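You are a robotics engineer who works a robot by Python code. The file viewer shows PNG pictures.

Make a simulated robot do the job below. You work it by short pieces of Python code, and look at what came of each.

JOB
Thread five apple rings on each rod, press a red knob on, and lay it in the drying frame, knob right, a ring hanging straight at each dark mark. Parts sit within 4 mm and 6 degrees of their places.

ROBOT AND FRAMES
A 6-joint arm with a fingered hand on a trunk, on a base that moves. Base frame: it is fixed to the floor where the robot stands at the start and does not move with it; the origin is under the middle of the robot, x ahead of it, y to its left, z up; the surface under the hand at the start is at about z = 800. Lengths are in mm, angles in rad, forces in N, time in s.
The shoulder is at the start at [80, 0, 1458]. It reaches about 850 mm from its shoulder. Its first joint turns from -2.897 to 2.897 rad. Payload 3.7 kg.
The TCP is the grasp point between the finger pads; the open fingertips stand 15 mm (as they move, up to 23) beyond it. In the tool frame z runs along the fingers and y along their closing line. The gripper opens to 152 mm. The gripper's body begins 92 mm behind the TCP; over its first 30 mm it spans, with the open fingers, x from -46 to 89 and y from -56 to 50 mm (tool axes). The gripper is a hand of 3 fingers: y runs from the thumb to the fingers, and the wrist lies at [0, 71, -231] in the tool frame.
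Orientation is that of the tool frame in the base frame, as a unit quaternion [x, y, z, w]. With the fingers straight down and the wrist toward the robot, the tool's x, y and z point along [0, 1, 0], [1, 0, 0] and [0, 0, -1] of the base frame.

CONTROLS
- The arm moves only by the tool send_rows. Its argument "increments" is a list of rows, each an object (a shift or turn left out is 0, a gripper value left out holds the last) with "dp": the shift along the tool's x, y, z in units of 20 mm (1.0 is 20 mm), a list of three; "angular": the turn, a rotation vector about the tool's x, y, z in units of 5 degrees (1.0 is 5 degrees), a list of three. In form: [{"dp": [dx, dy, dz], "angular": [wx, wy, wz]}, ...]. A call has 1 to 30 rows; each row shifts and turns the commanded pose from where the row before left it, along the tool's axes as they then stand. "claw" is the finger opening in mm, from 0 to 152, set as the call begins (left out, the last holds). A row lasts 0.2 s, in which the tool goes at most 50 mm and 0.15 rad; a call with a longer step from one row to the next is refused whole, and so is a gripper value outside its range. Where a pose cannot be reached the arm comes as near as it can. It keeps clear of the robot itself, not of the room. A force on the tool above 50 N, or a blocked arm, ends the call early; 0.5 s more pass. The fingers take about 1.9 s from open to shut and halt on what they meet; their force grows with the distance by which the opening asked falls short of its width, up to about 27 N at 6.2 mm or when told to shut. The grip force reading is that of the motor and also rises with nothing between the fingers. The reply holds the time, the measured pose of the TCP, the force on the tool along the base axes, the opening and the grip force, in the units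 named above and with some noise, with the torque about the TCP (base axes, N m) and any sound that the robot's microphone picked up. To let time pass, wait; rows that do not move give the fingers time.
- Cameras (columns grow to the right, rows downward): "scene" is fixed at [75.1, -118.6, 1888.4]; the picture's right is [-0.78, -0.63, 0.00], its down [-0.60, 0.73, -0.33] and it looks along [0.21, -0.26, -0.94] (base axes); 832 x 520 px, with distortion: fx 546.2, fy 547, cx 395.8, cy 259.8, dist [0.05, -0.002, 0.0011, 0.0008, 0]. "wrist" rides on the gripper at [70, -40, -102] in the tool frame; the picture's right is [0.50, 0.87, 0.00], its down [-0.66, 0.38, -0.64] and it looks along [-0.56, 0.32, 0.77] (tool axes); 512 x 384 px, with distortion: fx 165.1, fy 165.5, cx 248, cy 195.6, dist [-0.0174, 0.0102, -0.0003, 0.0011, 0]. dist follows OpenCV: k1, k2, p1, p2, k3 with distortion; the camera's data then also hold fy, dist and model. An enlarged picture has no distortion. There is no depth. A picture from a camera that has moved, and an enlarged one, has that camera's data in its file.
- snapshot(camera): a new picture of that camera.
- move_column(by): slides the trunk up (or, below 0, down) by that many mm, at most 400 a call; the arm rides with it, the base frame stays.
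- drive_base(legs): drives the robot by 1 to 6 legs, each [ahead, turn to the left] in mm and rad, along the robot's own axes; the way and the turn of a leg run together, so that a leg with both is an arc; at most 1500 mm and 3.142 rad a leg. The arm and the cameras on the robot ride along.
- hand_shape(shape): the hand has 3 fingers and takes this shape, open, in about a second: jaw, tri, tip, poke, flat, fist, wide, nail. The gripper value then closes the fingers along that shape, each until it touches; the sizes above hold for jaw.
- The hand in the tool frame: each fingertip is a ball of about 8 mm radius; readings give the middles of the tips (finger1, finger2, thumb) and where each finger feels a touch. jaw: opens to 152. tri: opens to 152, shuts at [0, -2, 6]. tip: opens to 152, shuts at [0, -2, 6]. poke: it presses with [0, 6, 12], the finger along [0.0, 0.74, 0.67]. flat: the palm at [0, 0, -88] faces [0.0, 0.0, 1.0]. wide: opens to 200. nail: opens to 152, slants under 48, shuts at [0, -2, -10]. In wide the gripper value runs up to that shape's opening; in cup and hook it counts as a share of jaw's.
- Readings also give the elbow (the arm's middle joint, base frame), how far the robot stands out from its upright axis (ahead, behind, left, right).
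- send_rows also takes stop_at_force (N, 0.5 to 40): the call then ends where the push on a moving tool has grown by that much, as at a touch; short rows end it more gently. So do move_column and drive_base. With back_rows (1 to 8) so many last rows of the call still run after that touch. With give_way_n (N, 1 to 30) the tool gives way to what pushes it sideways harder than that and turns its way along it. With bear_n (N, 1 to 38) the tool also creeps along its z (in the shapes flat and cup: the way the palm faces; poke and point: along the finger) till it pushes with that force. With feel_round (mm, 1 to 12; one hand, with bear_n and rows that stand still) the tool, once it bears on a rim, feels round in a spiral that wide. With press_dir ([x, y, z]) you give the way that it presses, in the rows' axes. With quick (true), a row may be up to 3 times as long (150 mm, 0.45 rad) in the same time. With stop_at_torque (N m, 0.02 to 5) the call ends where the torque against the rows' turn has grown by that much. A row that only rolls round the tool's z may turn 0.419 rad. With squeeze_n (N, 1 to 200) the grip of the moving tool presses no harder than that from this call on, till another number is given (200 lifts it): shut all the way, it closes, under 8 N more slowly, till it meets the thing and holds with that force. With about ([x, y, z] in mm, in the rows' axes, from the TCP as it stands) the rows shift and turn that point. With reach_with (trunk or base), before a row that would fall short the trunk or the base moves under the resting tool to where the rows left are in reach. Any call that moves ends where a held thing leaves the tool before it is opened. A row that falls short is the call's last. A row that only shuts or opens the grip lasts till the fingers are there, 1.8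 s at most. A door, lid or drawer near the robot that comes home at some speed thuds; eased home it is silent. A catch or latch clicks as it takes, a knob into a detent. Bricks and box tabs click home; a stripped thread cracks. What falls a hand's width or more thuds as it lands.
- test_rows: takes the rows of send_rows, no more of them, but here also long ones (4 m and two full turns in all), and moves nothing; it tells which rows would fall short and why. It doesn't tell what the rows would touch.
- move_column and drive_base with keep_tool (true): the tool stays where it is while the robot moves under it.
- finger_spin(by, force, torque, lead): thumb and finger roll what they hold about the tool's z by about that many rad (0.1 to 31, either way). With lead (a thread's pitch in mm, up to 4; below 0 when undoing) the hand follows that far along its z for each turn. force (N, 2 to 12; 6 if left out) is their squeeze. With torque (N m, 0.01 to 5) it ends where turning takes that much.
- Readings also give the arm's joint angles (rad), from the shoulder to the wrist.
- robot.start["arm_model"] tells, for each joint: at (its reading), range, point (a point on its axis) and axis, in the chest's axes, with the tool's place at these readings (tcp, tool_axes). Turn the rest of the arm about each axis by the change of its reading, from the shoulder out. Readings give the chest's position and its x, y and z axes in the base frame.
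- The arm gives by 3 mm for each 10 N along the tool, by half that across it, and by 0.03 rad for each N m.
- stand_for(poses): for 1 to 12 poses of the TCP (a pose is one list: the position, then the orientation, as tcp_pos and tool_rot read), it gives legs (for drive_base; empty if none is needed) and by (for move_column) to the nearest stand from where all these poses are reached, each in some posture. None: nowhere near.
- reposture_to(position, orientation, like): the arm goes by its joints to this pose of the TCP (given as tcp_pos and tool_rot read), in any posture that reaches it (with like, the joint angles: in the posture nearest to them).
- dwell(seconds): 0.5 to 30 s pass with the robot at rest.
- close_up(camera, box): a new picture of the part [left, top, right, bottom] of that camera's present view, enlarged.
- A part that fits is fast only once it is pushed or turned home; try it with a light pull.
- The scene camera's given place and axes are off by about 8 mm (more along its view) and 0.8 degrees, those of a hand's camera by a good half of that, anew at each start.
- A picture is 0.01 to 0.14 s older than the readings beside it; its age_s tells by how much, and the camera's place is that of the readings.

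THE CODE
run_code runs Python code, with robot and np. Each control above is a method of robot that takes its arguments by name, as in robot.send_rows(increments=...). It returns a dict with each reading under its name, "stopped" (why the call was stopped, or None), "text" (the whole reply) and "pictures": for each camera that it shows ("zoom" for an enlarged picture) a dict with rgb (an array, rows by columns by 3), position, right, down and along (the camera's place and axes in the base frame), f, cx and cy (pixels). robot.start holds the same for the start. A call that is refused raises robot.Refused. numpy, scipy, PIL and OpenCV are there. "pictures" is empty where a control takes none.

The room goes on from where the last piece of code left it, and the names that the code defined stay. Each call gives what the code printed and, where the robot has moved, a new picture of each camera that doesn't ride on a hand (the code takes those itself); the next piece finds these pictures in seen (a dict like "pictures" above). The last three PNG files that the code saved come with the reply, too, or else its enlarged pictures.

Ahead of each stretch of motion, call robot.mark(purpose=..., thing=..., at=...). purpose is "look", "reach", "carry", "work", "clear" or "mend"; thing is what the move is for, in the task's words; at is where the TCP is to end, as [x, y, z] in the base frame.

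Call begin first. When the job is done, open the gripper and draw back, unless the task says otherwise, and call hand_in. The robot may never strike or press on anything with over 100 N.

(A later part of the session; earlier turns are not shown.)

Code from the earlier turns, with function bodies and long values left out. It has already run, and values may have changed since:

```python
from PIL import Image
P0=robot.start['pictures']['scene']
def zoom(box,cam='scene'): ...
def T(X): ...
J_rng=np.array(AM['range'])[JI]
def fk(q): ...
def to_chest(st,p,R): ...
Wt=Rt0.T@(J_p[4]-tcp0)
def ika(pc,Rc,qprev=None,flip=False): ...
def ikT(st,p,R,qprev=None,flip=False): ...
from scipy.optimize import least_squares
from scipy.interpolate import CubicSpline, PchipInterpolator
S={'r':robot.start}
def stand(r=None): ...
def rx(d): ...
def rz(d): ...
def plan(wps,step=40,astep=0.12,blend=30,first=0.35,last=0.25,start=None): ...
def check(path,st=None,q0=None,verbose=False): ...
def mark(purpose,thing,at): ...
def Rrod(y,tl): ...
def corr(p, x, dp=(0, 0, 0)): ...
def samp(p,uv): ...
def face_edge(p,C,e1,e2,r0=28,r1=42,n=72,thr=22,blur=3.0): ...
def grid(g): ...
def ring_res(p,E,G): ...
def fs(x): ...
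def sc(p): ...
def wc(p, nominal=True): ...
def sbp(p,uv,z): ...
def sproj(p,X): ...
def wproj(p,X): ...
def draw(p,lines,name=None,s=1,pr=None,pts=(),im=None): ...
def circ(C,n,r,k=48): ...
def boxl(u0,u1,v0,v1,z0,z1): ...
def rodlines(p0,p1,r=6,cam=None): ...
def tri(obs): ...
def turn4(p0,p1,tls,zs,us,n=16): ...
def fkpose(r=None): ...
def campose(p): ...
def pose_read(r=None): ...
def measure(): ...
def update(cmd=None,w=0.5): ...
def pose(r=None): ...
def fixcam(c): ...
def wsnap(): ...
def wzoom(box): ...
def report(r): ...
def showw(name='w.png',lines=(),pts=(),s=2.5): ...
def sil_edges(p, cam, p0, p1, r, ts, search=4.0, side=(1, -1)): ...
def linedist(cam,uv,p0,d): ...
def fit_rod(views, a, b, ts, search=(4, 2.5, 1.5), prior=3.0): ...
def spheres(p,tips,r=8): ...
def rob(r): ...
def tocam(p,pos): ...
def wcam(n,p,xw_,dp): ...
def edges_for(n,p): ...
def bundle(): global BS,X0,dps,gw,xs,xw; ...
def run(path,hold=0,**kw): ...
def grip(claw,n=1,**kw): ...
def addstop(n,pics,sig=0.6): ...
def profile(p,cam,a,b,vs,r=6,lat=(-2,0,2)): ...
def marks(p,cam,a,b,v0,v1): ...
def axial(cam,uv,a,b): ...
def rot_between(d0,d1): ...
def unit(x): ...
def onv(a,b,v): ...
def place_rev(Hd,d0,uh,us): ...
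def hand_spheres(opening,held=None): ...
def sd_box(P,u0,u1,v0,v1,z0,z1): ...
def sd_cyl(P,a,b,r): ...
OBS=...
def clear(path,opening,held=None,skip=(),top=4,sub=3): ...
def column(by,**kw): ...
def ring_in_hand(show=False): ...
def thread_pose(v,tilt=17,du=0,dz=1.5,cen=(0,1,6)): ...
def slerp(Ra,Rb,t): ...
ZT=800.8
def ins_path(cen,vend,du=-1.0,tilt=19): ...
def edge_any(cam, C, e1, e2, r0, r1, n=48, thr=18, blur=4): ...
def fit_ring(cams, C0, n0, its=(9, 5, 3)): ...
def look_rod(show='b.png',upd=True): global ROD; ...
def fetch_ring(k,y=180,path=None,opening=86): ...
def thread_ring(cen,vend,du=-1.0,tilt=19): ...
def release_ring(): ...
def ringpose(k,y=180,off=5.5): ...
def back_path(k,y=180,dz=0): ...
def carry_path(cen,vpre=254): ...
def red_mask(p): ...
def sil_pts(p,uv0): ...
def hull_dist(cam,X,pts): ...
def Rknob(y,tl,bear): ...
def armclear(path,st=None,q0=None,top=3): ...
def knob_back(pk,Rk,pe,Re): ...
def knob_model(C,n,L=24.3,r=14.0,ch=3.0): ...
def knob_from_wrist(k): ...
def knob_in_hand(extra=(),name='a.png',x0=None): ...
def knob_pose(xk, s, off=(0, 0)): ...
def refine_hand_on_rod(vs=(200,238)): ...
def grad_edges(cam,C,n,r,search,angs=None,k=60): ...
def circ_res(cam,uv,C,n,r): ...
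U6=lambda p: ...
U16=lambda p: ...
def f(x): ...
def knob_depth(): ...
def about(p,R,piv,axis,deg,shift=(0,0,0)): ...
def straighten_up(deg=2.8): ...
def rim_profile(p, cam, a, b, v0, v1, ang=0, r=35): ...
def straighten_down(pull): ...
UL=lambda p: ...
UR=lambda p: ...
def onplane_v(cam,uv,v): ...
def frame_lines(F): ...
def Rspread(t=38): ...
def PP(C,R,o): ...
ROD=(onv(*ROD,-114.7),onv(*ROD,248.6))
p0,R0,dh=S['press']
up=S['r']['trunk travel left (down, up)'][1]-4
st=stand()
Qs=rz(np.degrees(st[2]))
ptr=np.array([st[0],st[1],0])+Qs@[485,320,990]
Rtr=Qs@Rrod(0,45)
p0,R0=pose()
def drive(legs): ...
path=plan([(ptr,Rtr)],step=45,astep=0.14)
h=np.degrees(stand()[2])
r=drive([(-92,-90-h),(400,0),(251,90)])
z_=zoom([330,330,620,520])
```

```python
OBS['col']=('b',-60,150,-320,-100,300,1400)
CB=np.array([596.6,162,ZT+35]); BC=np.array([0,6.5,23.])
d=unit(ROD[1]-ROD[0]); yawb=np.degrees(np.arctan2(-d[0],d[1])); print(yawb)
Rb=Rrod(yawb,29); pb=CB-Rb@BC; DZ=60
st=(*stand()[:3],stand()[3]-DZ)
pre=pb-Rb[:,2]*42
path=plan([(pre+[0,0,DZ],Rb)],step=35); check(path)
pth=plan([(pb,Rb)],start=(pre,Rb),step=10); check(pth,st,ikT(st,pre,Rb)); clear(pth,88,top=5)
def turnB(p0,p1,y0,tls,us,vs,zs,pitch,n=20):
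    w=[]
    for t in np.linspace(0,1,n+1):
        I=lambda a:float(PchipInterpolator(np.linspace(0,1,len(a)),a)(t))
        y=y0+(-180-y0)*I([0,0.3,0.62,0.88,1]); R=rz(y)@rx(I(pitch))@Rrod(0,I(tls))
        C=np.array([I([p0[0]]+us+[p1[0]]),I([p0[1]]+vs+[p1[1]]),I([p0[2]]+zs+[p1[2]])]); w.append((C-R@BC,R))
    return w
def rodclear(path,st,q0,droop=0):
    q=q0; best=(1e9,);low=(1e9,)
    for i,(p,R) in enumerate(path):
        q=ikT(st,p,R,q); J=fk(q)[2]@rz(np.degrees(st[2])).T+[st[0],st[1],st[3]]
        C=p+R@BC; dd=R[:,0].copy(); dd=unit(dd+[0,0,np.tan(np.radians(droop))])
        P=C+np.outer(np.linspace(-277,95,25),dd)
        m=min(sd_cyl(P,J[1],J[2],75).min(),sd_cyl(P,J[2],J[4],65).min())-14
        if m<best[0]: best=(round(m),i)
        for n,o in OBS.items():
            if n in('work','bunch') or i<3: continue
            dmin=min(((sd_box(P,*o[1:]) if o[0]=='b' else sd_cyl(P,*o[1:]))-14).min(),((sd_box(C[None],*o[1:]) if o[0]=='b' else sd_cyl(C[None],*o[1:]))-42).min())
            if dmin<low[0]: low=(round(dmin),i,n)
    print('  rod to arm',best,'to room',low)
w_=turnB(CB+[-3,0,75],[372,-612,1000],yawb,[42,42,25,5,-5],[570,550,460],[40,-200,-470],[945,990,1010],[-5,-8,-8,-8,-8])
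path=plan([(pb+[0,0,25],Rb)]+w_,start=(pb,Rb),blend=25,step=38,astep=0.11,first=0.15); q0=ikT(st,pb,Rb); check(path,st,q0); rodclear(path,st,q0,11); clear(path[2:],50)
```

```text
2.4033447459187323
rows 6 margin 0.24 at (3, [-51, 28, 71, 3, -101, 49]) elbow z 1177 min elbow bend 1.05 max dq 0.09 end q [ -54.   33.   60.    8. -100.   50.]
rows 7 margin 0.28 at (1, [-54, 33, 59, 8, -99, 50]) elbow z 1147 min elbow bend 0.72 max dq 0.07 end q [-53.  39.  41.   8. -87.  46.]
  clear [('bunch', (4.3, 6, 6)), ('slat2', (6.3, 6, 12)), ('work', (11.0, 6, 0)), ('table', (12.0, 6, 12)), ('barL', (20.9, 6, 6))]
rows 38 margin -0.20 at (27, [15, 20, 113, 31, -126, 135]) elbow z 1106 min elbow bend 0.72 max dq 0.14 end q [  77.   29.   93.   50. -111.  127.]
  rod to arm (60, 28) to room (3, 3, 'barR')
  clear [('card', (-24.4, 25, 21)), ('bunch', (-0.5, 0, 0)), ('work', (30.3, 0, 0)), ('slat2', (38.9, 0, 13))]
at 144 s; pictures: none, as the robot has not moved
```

```python
def knots_path(K,n=24):
    # rows of K: u,v,z of the rings' centre, yaw, tilt, pitch
    K=np.array(K,float); s=np.r_[0,np.cumsum(np.maximum(np.linalg.norm(np.diff(K[:,:3],axis=0),axis=1),np.abs(np.diff(K[:,3]))*5))]
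    I=PchipInterpolator(s,K); w=[]
    for k in I(np.linspace(0,s[-1],n+1)):
        R=rz(k[3])@rx(k[5])@Rrod(0,k[4]); w.append((k[:3]-R@BC,R))
    return w
def carryK(un,zend=985):
    return [[*(CB+[-2,0,60]),yawb,36,-5],[580,140,915,-35,42,-8],[590,60,925,-90,25,-8],[600,-90,945,-138,5,-8],[545,-270,985,-168,-5,-8],[(545+un)/2-15,-450,995,-180,-5,-8],[un,-606,zend,-180,-3,-8]]
path=plan([(pb+[0,0,25],Rb)]+knots_path(carryK(370)),start=(pb,Rb),blend=25,step=38,astep=0.11,first=0.15); check(path,st,q0,True); rodclear(path,st,q0,11); clear(path[3:],50)
```

```text
0 [580. 161. 853.] [-53.  39.  41.   8. -87.  46.] [ 367.  -32. 1170.]
1 [580. 161. 858.] [-53.  38.  43.   8. -89.  46.] [ 365.  -34. 1168.]
2 [579. 161. 877.] [-53.  37.  50.   7. -94.  48.] [ 360.  -38. 1162.]
3 [577. 162. 900.] [-56.  35.  57.   3. -99.  51.] [ 347.  -36. 1156.]
4 [573. 162. 913.] [ -58.   35.   58.   -1. -100.   57.] [ 340.  -29. 1157.]
5 [569. 162. 916.] [-60.  37.  56.  -2. -98.  64.] [ 339.  -21. 1163.]
6 [567. 161. 919.] [-60.  39.  52.  -2. -97.  72.] [ 341.  -11. 1171.]
7 [565. 159. 922.] [-61.  41.  47.  -3. -95.  78.] [ 344.   -1. 1182.]
8 [564. 157. 925.] [-61.  44.  41.  -2. -93.  85.] [ 351.    9. 1196.]
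9 [564. 154. 927.] [-61.  48.  35.  -2. -90.  91.] [ 359.   19. 1212.]
10 [566. 150. 929.] [-60.  52.  26.  -1. -86.  96.] [ 371.   29. 1234.]
unreachable at 11 [568.05 145.29 930.35]
Traceback (most recent call last):
  File "code87", line 11, in <module>
    path=plan([(pb+[0,0,25],Rb)]+knots_path(carryK(370)),start=(pb,Rb),blend=25,step=38,astep=0.11,first=0.15); check(path,st,q0,True); rodclear(path,st,q0,11); clear(path[3:],50)
                                                                                                                                        ~~~~~~~~^^^^^^^^^^^^^^^
  File "code86", line 20, in rodclear
    q=ikT(st,p,R,q); J=fk(q)[2]@rz(np.degrees(st[2])).T+[st[0],st[1],st[3]]
                       ~~^^^
  File "code9", line 13, in fk
    Ri=rodr(J_a[i],q[i]-q_at[i]); t=R@(J_p[i]-Ri@J_p[i])+t; R=R@Ri
                   ~^^^
TypeError: 'NoneType' object is not subscriptable
at 144 s; pictures: none, as the robot has not moved
```

```python
def sdo(P,o): return sd_box(P,*o[1:]) if o[0]=='b' else sd_cyl(P,*o[1:])
def pose_pen(st,p,R,q,Hs,obs,mj=0.16,cl=22,dmax=588):
    pc,Rc=to_chest(st,p,R); w=pc+Rc@Wt-np.array([80,0.3,0.1]); d=np.linalg.norm(w)
    if d>603: pc=pc-w*(1-603/d)
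    qn=ika(pc,Rc,q)
    if qn is None: qn=q
    m=np.minimum(qn-J_rng[:,0],J_rng[:,1]-qn); P=p+Hs[:,:3]@R.T
    c=np.array([(sdo(P,o)-Hs[:,3]).min() for o in obs])
    return np.r_[max(d-dmax,0)/3,np.maximum(mj-m,0)*60,np.maximum(cl-c,0)/3],qn
def optimise(K0,topose,st,q0,Hs,obs,scale,free=None,n=26,skip=(1,1),cl=22):
    K0=np.array(K0,float); N=len(K0); scale=np.array(scale,float); ts=np.linspace(0,1,N); tt=np.linspace(0,1,n+1)
    def mk(x):
        K=K0.copy(); K[1:-1]+=x.reshape(N-2,-1)*scale*(1 if free is None else np.array(free)); return CubicSpline(ts,K,bc_type='natural')(tt)
    def f(x):
        Kk=mk(x); q=q0; out=[]
        for i,k in enumerate(Kk):
            p,R=topose(k); r_,q=pose_pen(st,p,R,q,Hs,obs,cl=cl); out.append(r_*(skip[0]<=i<=n-skip[1]))
        D=np.diff(Kk/scale,axis=0)
        return np.concatenate(out+[D.ravel()*0.35,np.diff(D,axis=0).ravel()*2.0,x*0.02])
    s=least_squares(f,np.zeros((N-2)*K0.shape[1]),max_nfev=22,diff_step=None,x_scale=1.0)
    print('  cost',round(s.cost,1)); return [topose(k) for k in mk(s.x)],mk(s.x)
def load_spheres(droop=11):
    dd=np.array([np.cos(np.radians(droop)),0,0]); Hs=[]
    Hs=[[t,BC[1],BC[2]+(-t)*np.tan(np.radians(droop)),14] for t in np.linspace(-277,95,14)]+[[t,BC[1],BC[2],37] for t in (-15,15)]
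    return np.vstack([hand_spheres(50),Hs])
def bunch_pose(k):
    R=rz(k[3])@rx(-8)@Rrod(0,k[4]); return k[:3]-R@BC,R
import time; t0=time.time()
OBS['bottles']=('b',280,560,-1000,-785,ZT,ZT+260)
obsC=[OBS[n] for n in ('card','railL','railR','wall','barR','rod3','bottles')]+[('b',290,560,-240,190,ZT,ZT+24)]
K0=[[*(CB+[-2,0,65]),yawb,36],[560,120,915,-40,42],[560,30,925,-90,25],[580,-100,945,-138,5],[545,-270,985,-168,-5],[450,-450,995,-180,-5],[370,-606,985,-180,-3]]
wC,KC=optimise(K0,bunch_pose,st,q0,load_spheres(),obsC,[30,30,30,6,6]); print(time.time()-t0); print(np.round(KC[::2]))
path=plan([(pb+[0,0,25],Rb)]+wC,start=(pb,Rb),blend=25,step=38,astep=0.11,first=0.15); check(path,st,q0); rodclear(path,st,q0,11); clear(path[3:],50)
```

```text
cost 6.8
13.690899848937988
[[ 595.  162.  901.    2.   36.]
 [ 587.  133.  908.  -19.   34.]
 [ 579.  102.  916.  -41.   31.]
 [ 572.   66.  925.  -62.   27.]
 [ 565.   25.  936.  -83.   22.]
 [ 558.  -23.  949. -103.   17.]
 [ 550.  -79.  964. -122.   10.]
 [ 540. -144.  981. -140.    4.]
 [ 531. -217.  995. -155.   -2.]
 [ 523. -299.  998. -168.   -7.]
 [ 512. -385.  990. -179.  -11.]
 [ 485. -467.  981. -184.  -12.]
 [ 434. -539.  981. -184.   -8.]
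 [ 370. -606.  985. -180.   -3.]]
rows 44 margin 0.09 at (44, [76, 28, 93, 47, -110, 125]) elbow z 1076 min elbow bend 0.72 max dq 0.13 end q [  76.   28.   93.   47. -110.  125.]
  rod to arm (121, 44) to room (10, 3, 'barR')
  clear [('card', (13.5, 28, 21)), ('bunch', (13.8, 0, 12)), ('work', (46.5, 0, 12)), ('barL', (57.9, 0, 12))]
at 144 s; pictures: none, as the robot has not moved
```

```python
mark('reach','rod with rings',pb)
run(plan([(pre+[0,0,DZ],Rb)],step=35),claw=88)
column(-DZ)
def ringlines(C,n): return [circ(np.array(C)+s*4.5*unit(n),n,35) for s in (-1,1)]
z_=wzoom([150,30,350,200]); dd=unit([d[0],d[1],0])
L=sum([ringlines(CB+dd*(v-162),dd) for v in (136,188)],[])+rodlines(*ROD,6,wc(z_))
draw(z_,L,'a.png',2); showw(s=2)
```

```text
t 145.7 p [559.48 160.55 949.25] z [ 0.48  0.02 -0.87] y [0.87 0.03 0.48] F [1.48 0.09 0.2 ] M [-0.01 -0.    0.04] gap 87.4 grip 0.1 stopped None
   err [ 0.1   0.22 -0.49] [ 0.01 -0.   -0.16]
t 147.0 p [559.41 160.12 889.62] z [ 0.48  0.02 -0.87] y [0.87 0.03 0.48] F [0.07 0.35 0.4 ] M [ 0.   -0.01  0.01] gap 87.4 grip 0.1 stopped None
   stand [ 129.71 -210.91   -0.05 1416.6 ]
at 147 s; pictures: scene, a.png, w.png
```

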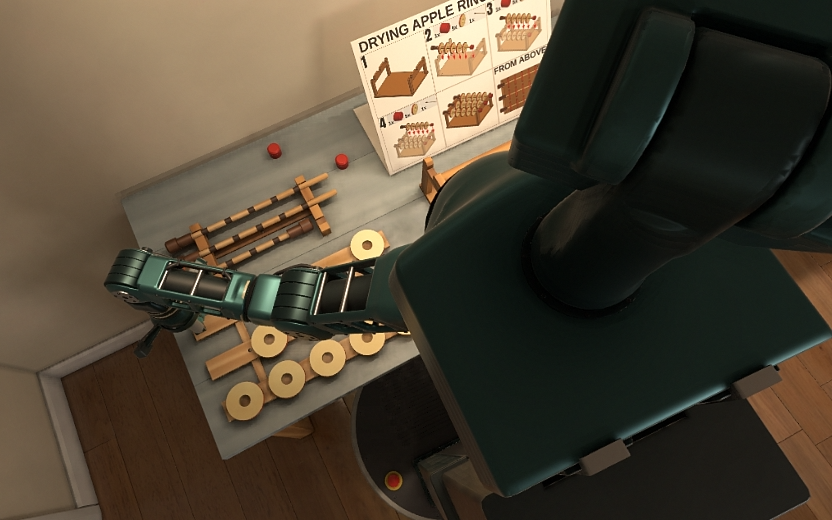

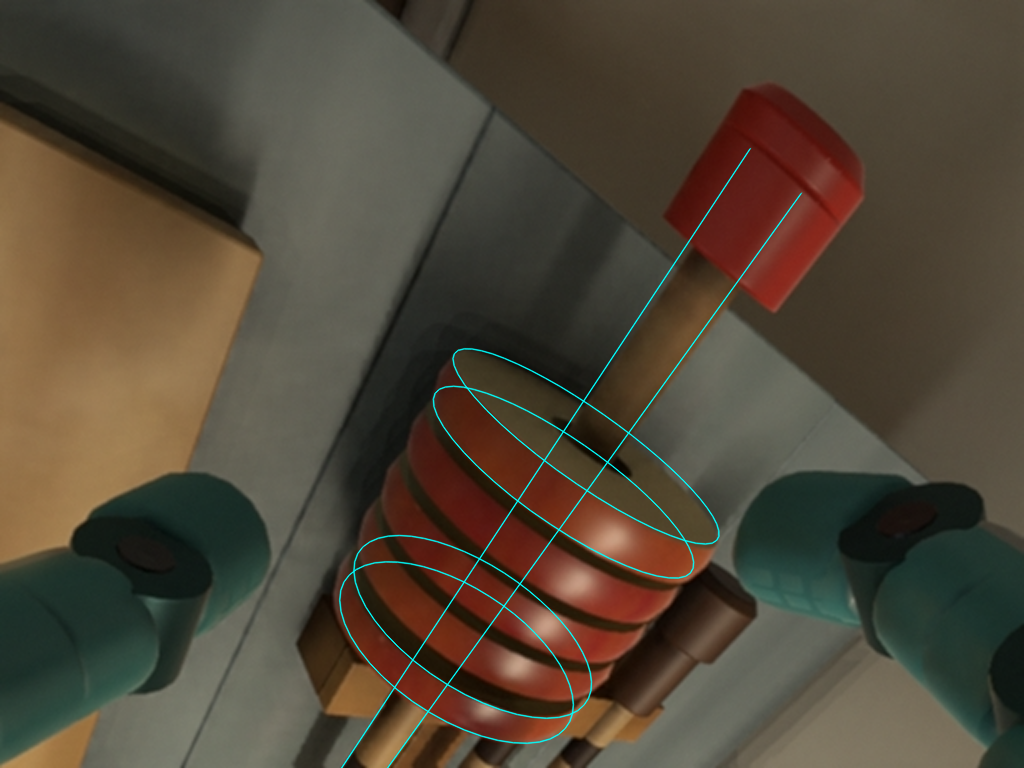

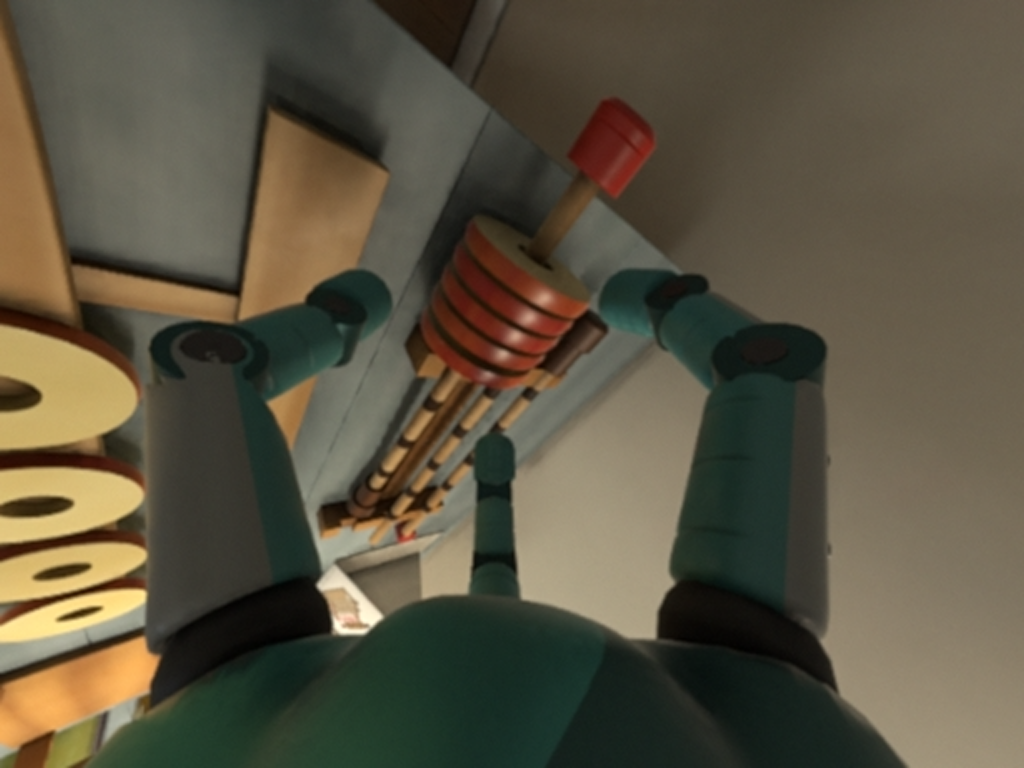

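```python
r=run(plan([(pb,Rb)],step=10,first=0.6,last=0.4),stop_at_force=4)
if not r['stopped']: r=grip(36,squeeze_n=12)
showw(s=2); Image.fromarray(wzoom([170,60,340,230])['rgb']).resize((1024,768)).save('a.png')
```

```text
t 149.2 p [579.69 161.71 853.  ] z [ 0.49  0.02 -0.87] y [0.87 0.04 0.49] F [-0.97  0.23  0.1 ] M [0.   0.   0.01] gap 87.4 grip 0.2 stopped None
   err [-0.25  1.19  0.68] [ 0.13 -0.06  0.21]
t 154.4 p [579.46 161.88 853.06] z [ 0.48  0.02 -0.88] y [0.88 0.04 0.48] F [-2.91 -0.82  1.5 ] M [-0.05  0.06  0.  ] gap 44.4 grip 11.8 stopped None
   mean force: [-3.63, 1.73, 0.93] | touch: [[21.5, 16.4, 5.9], [-22.4, 15.7, 5.3], -]
   tips [[28.0, 16.2, 6.1], [-28.6, 16.2, 5.5], [-0.4, -18.4, 2.4]]
at 156 s; pictures: scene, w.png, a.png
```

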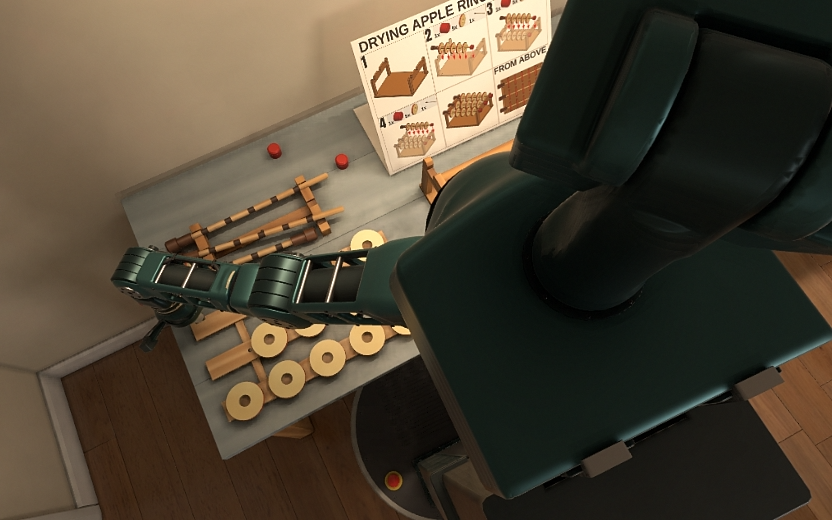

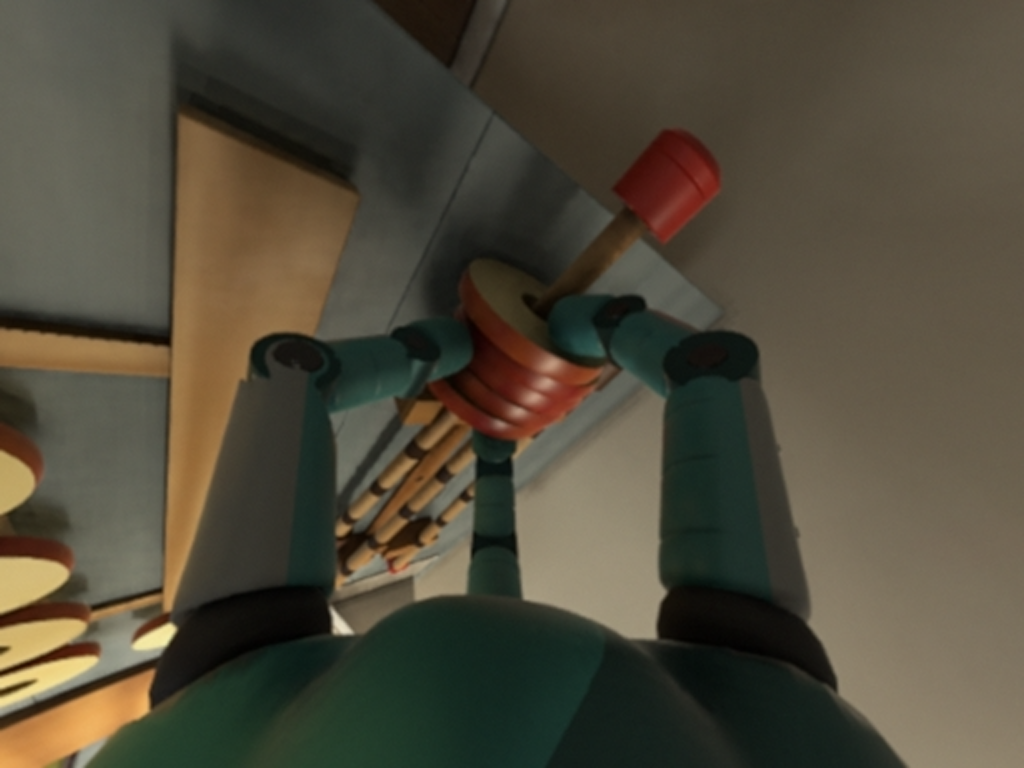

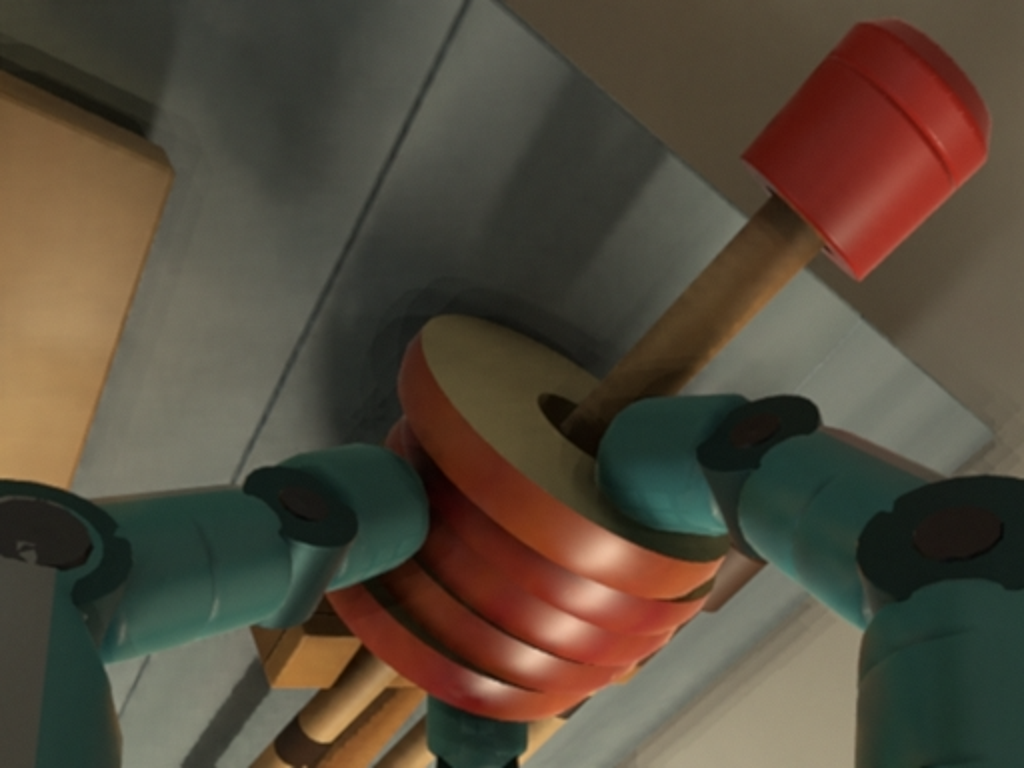

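```python
import inspect
p=robot.snapshot(camera='scene')
from PIL import Image
Image.fromarray(p['pictures']['scene']['rgb']).resize((1664,1040),Image.LANCZOS).save('s.png')
w=robot.snapshot(camera='wrist')
Image.fromarray(w['pictures']['wrist']['rgb']).resize((1536,1152),Image.LANCZOS).save('w.png')
print(w['text'])
```

```text
taken
at 159 s; pictures: s.png, w.png
```

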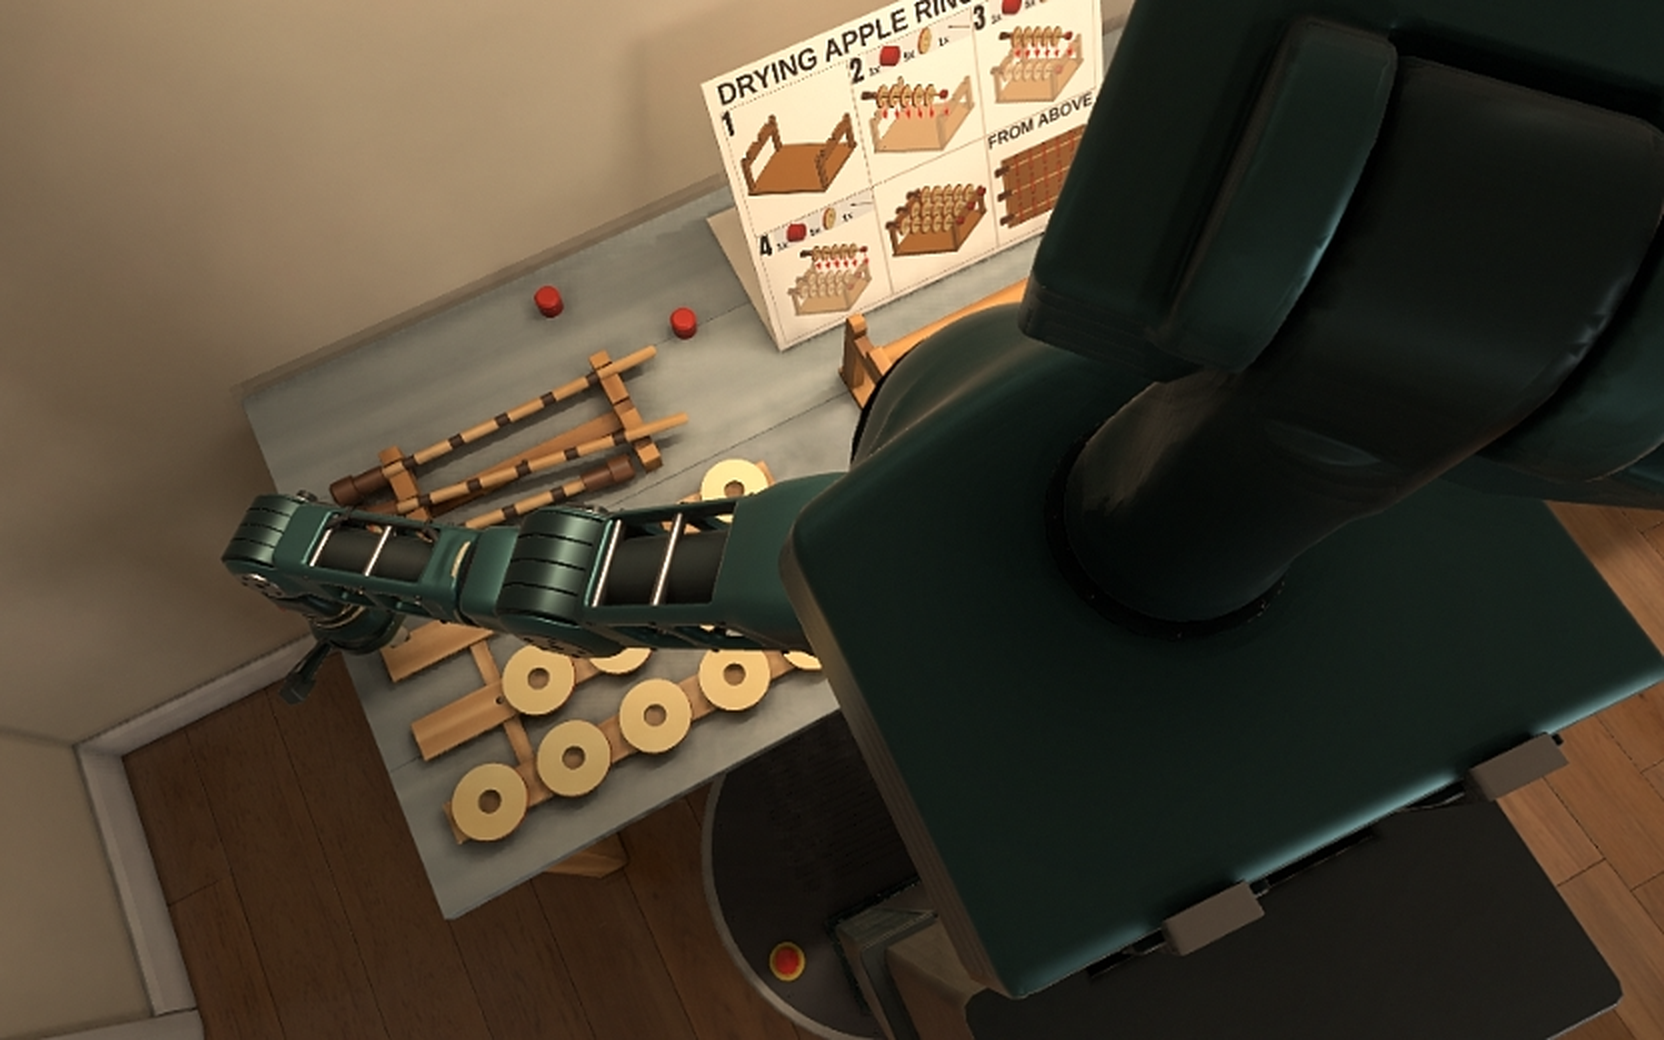

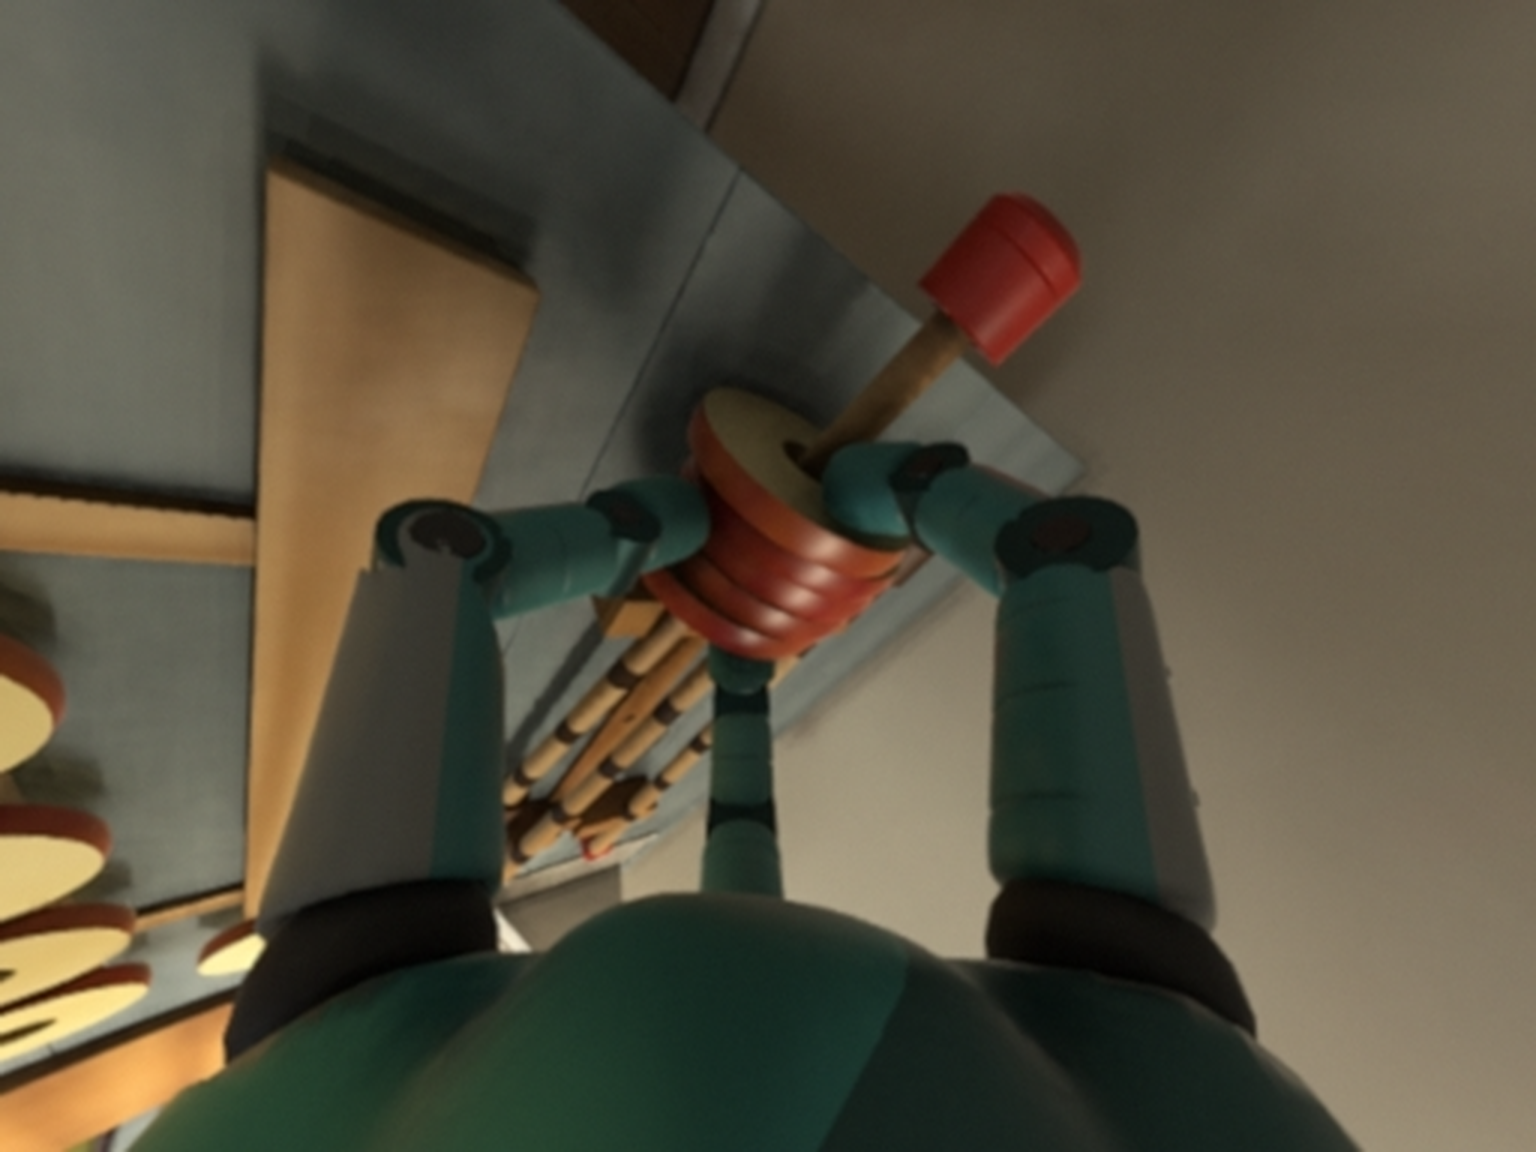

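```python
z=zoom([150,155,370,292])
print(z['rgb'].shape)
lines=[]
for u in (598.3,643.7,688.7):
    lines.append([[u,172,828.7],[u,-192,828.7]])
lines+= [[[574,95.5,838],[713,95.5,838],[713,115,838],[574,115,838],[574,95.5,838]],[[574,-125,838],[713,-125,838],[713,-144.5,838],[574,-144.5,838],[574,-125,838]]]
draw(z,lines,'z1.png',2)
draw(z,[],'z0.png',2)
wz=wzoom([150,170,290,300]); draw(wz,[],'wz.png',2)
print(S['r']['text'])
```

```text
(518, 832, 3)
clock: 154.4
tcp_pos: [597.0, -79.7, 852.9]
tool_rot: [0.797, 0.551, 0.141, 0.204]
ft_force: [-3.0, 0.4, 1.5]
mean force: [-3.63, 1.73, 0.93]
wrist_torque: [-0.02, 0.07, 0.0]
finger_gap: 44.4
grasp_force: 11.8
shape: jaw
fingertips: [[28.0, 16.2, 6.1], [-28.6, 16.2, 5.5], [-0.4, -18.4, 2.4]]
touch: [[21.5, 16.4, 5.9], [-22.4, 15.7, 5.3], -]
joint angles: [-0.918, 0.686, 0.0, 0.691, 0.143, -1.511, 0.799]
elbow: [325.1, -174.1, 1174.1]
joints allow a turn about the tool's z of: [2.094, -0.349]
trunk travel left (down, up): [-776.0, 64.0]
robot x, y, heading: [41.5, -241.7, -0.461]
stands out: [464.0, 268.0, 482.0, 304.0]
chest position: [36.0, -245.8, 1416.3]
chest axes: [[0.8965, -0.4431, 0.0005], [0.4431, 0.8965, 0.0], [-0.0004, 0.0003, 1.0]]
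at 163 s; pictures: z1.png, z0.png, wz.png
```

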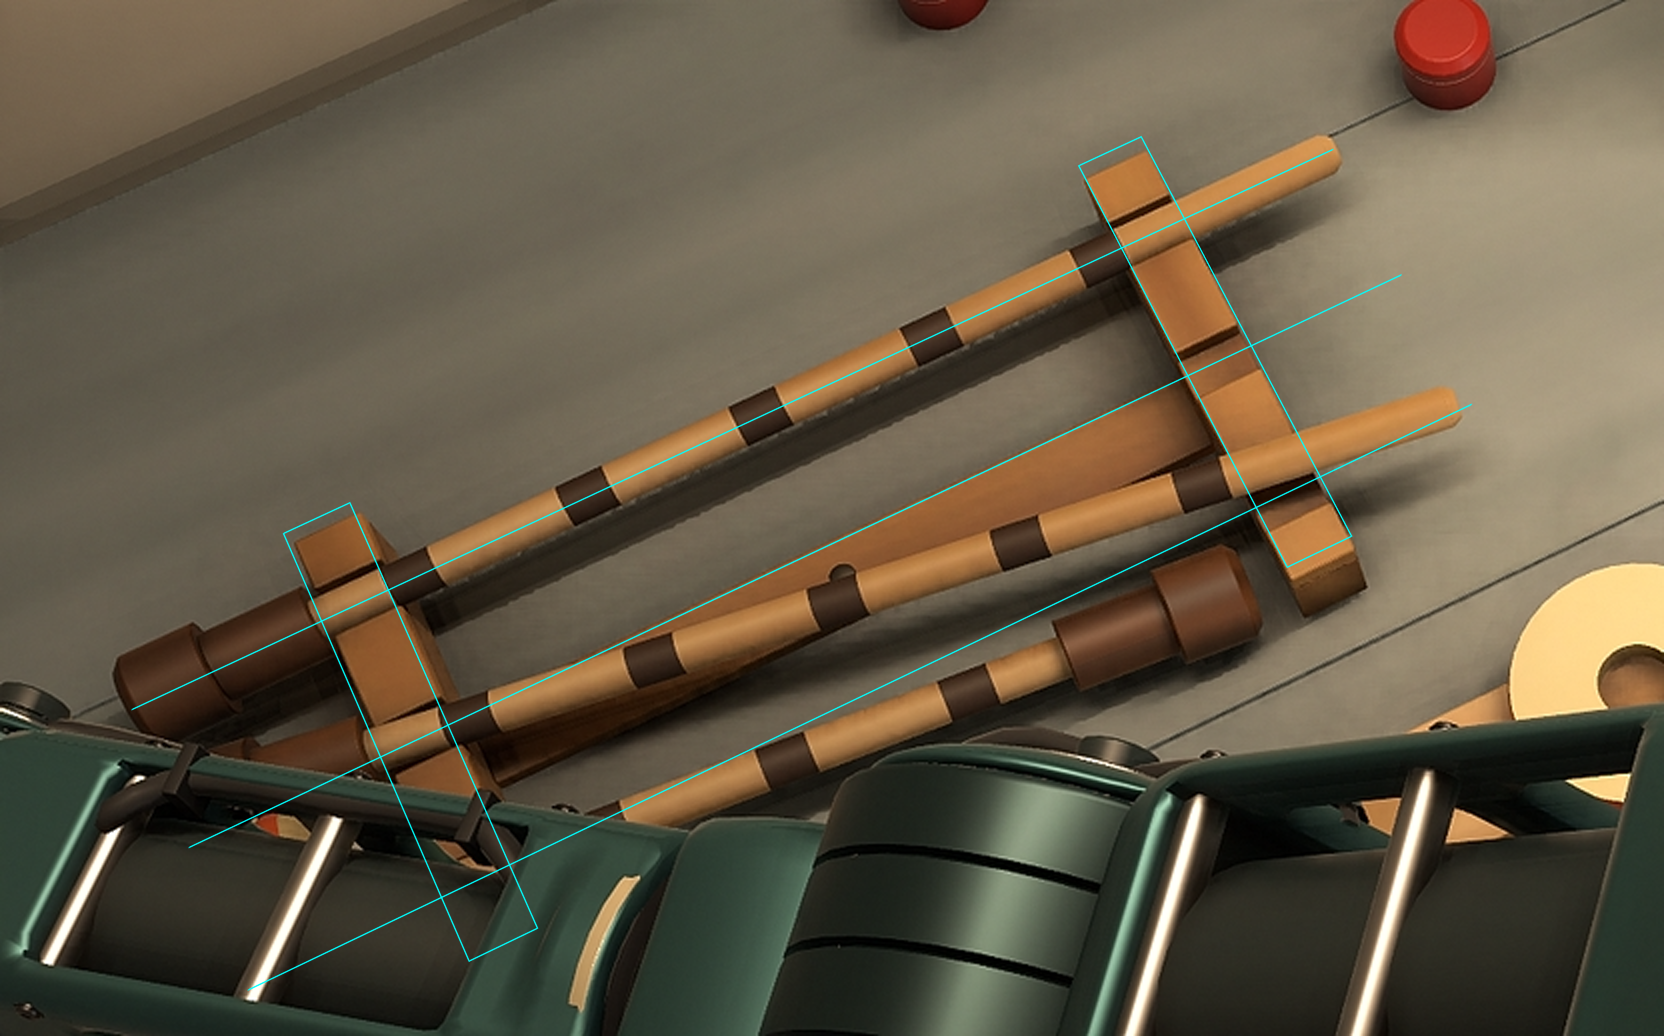

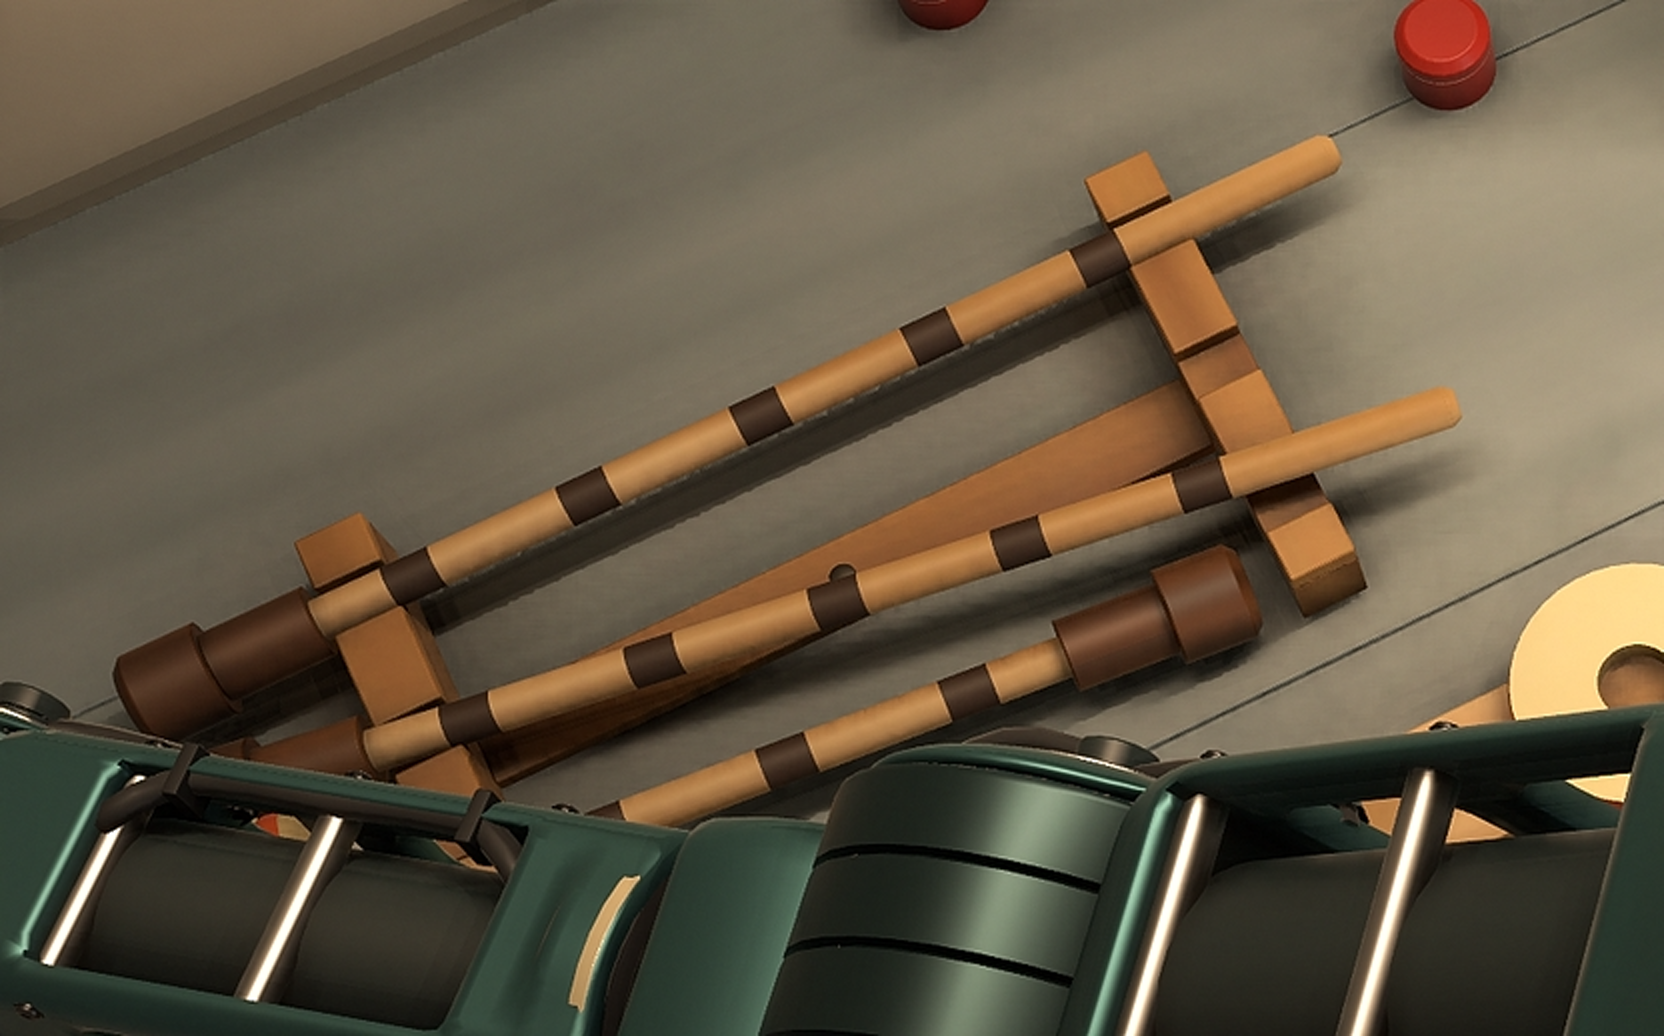

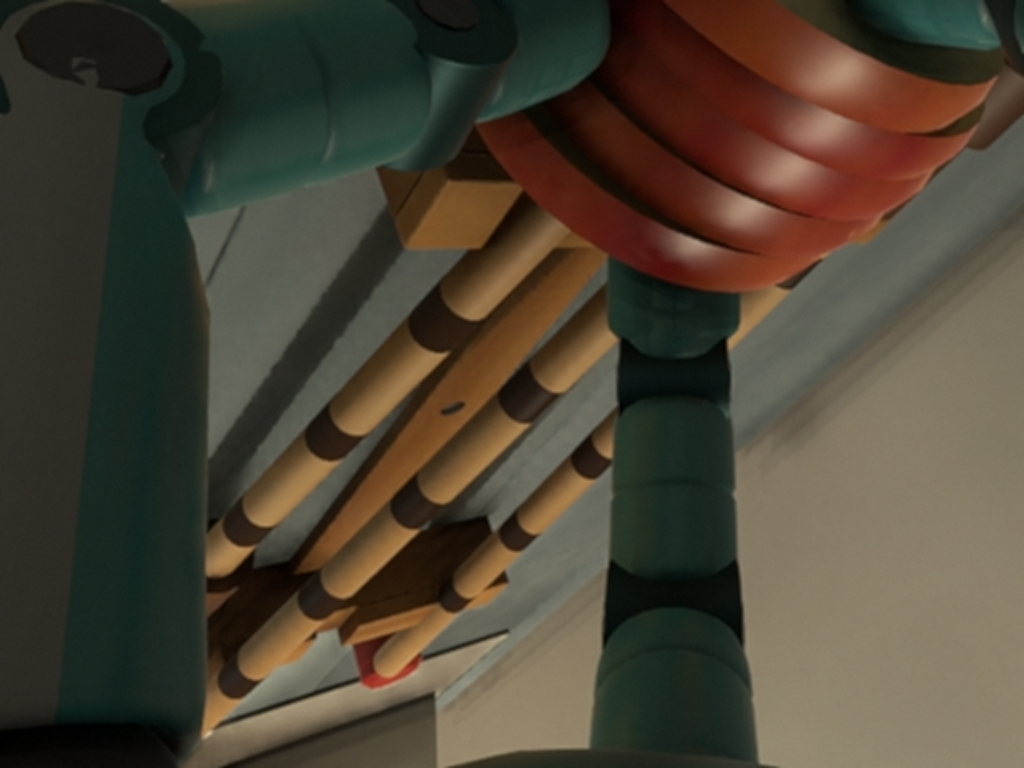

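```python
cz,cw=sc(z),wc(wz)
h=lambda x,y:((x+0.5)/2-0.5,(y+0.5)/2-0.5)
# rod 2 marks 2..5 ; rod 1 marks 3,2,1 ; rod 3
print('rod2')
for a,b in [((653,659),(527,394)),((837,599),(414,505)),((1020,541),(318,600)),((1202,483),(236,680))]:
    print(tri([(cz,h(*a)),(cw,h(*b))]))
print('rod1')
for a,b in [((784,763),(333,437)),((969,692),(245,525))]:
    print(tri([(cz,h(*a)),(cw,h(*b))]))
print('rod3')
for a,b in [((760,414),(591,459)),((931,337),(516,535)),((1100,260),(453,598))]:
    print(tri([(cz,h(*a)),(cw,h(*b))]))
w=wsnap(); S['w']=w
```

```text
rod2
(array([632.26,  39.15, 832.8 ]), array([0.83, 0.83]))
(array([623.57, -12.46, 834.75]), array([1.13, 1.13]))
(array([614.73, -63.77, 836.7 ]), array([1.14, 1.14]))
(array([ 606.35, -115.13,  838.03]), array([1.1, 1.1]))
rod1
(array([590.5 ,  19.97, 827.18]), array([0.38, 0.38]))
(array([587.36, -32.81, 822.68]), array([0.72, 0.72]))
rod3
(array([687.13, -15.21, 830.79]), array([0.98, 0.98]))
(array([686.1 , -66.9 , 831.39]), array([0.88, 0.88]))
(array([ 685.75, -118.7 ,  831.36]), array([0.72, 0.72]))
at 165 s; pictures: none, as the robot has not moved
```

```python
p,R=pose()
path=plan([(p+[-5,0,3],R),(p+[-11,0,18],R),(p+[-13,0,45],R)],step=12,blend=4,first=0.25,last=0.3)
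check(path)
mark('carry','rod with five rings',wC[-1][0])
r=run(path,hold=2,stop_at_force=10)
print(r['fingertips'],r['touch'],T(r['mean force']) if 'mean force' in r else None)
S['w']=wsnap(); showw()
z=zoom([150,155,370,292]); draw(z,[],'z0.png',1.5)
```

```text
rows 7 margin 0.25 at (7, [-54, 34, 59, 8, -101, 49]) elbow z 1154 min elbow bend 0.69 max dq 0.08 end q [ -54.   34.   59.    8. -101.   49.]
t 168.2 p [566.25 161.96 897.6 ] z [ 0.48  0.02 -0.88] y [0.88 0.04 0.48] F [ 0.77  0.22 -1.8 ] M [ 0.05  0.08 -0.01] gap 43.9 grip 12.0 stopped None
   mean force: [0.08, -0.09, -1.79] | touch: [[21.6, 16.7, 5.5], [-21.7, 15.8, 6.0], -]
   err [-0.6   0.24 -1.3 ] [ 0.11 -0.06 -0.07]
[[28.0, 16.2, 6.1], [-28.6, 16.2, 5.5], [-0.4, -18.4, 2.4]] [[21.6, 16.7, 5.5], [-21.7, 15.8, 6.0], None] [ 0.11 -0.05 -1.79]
at 170 s; pictures: scene, w.png, z0.png
```

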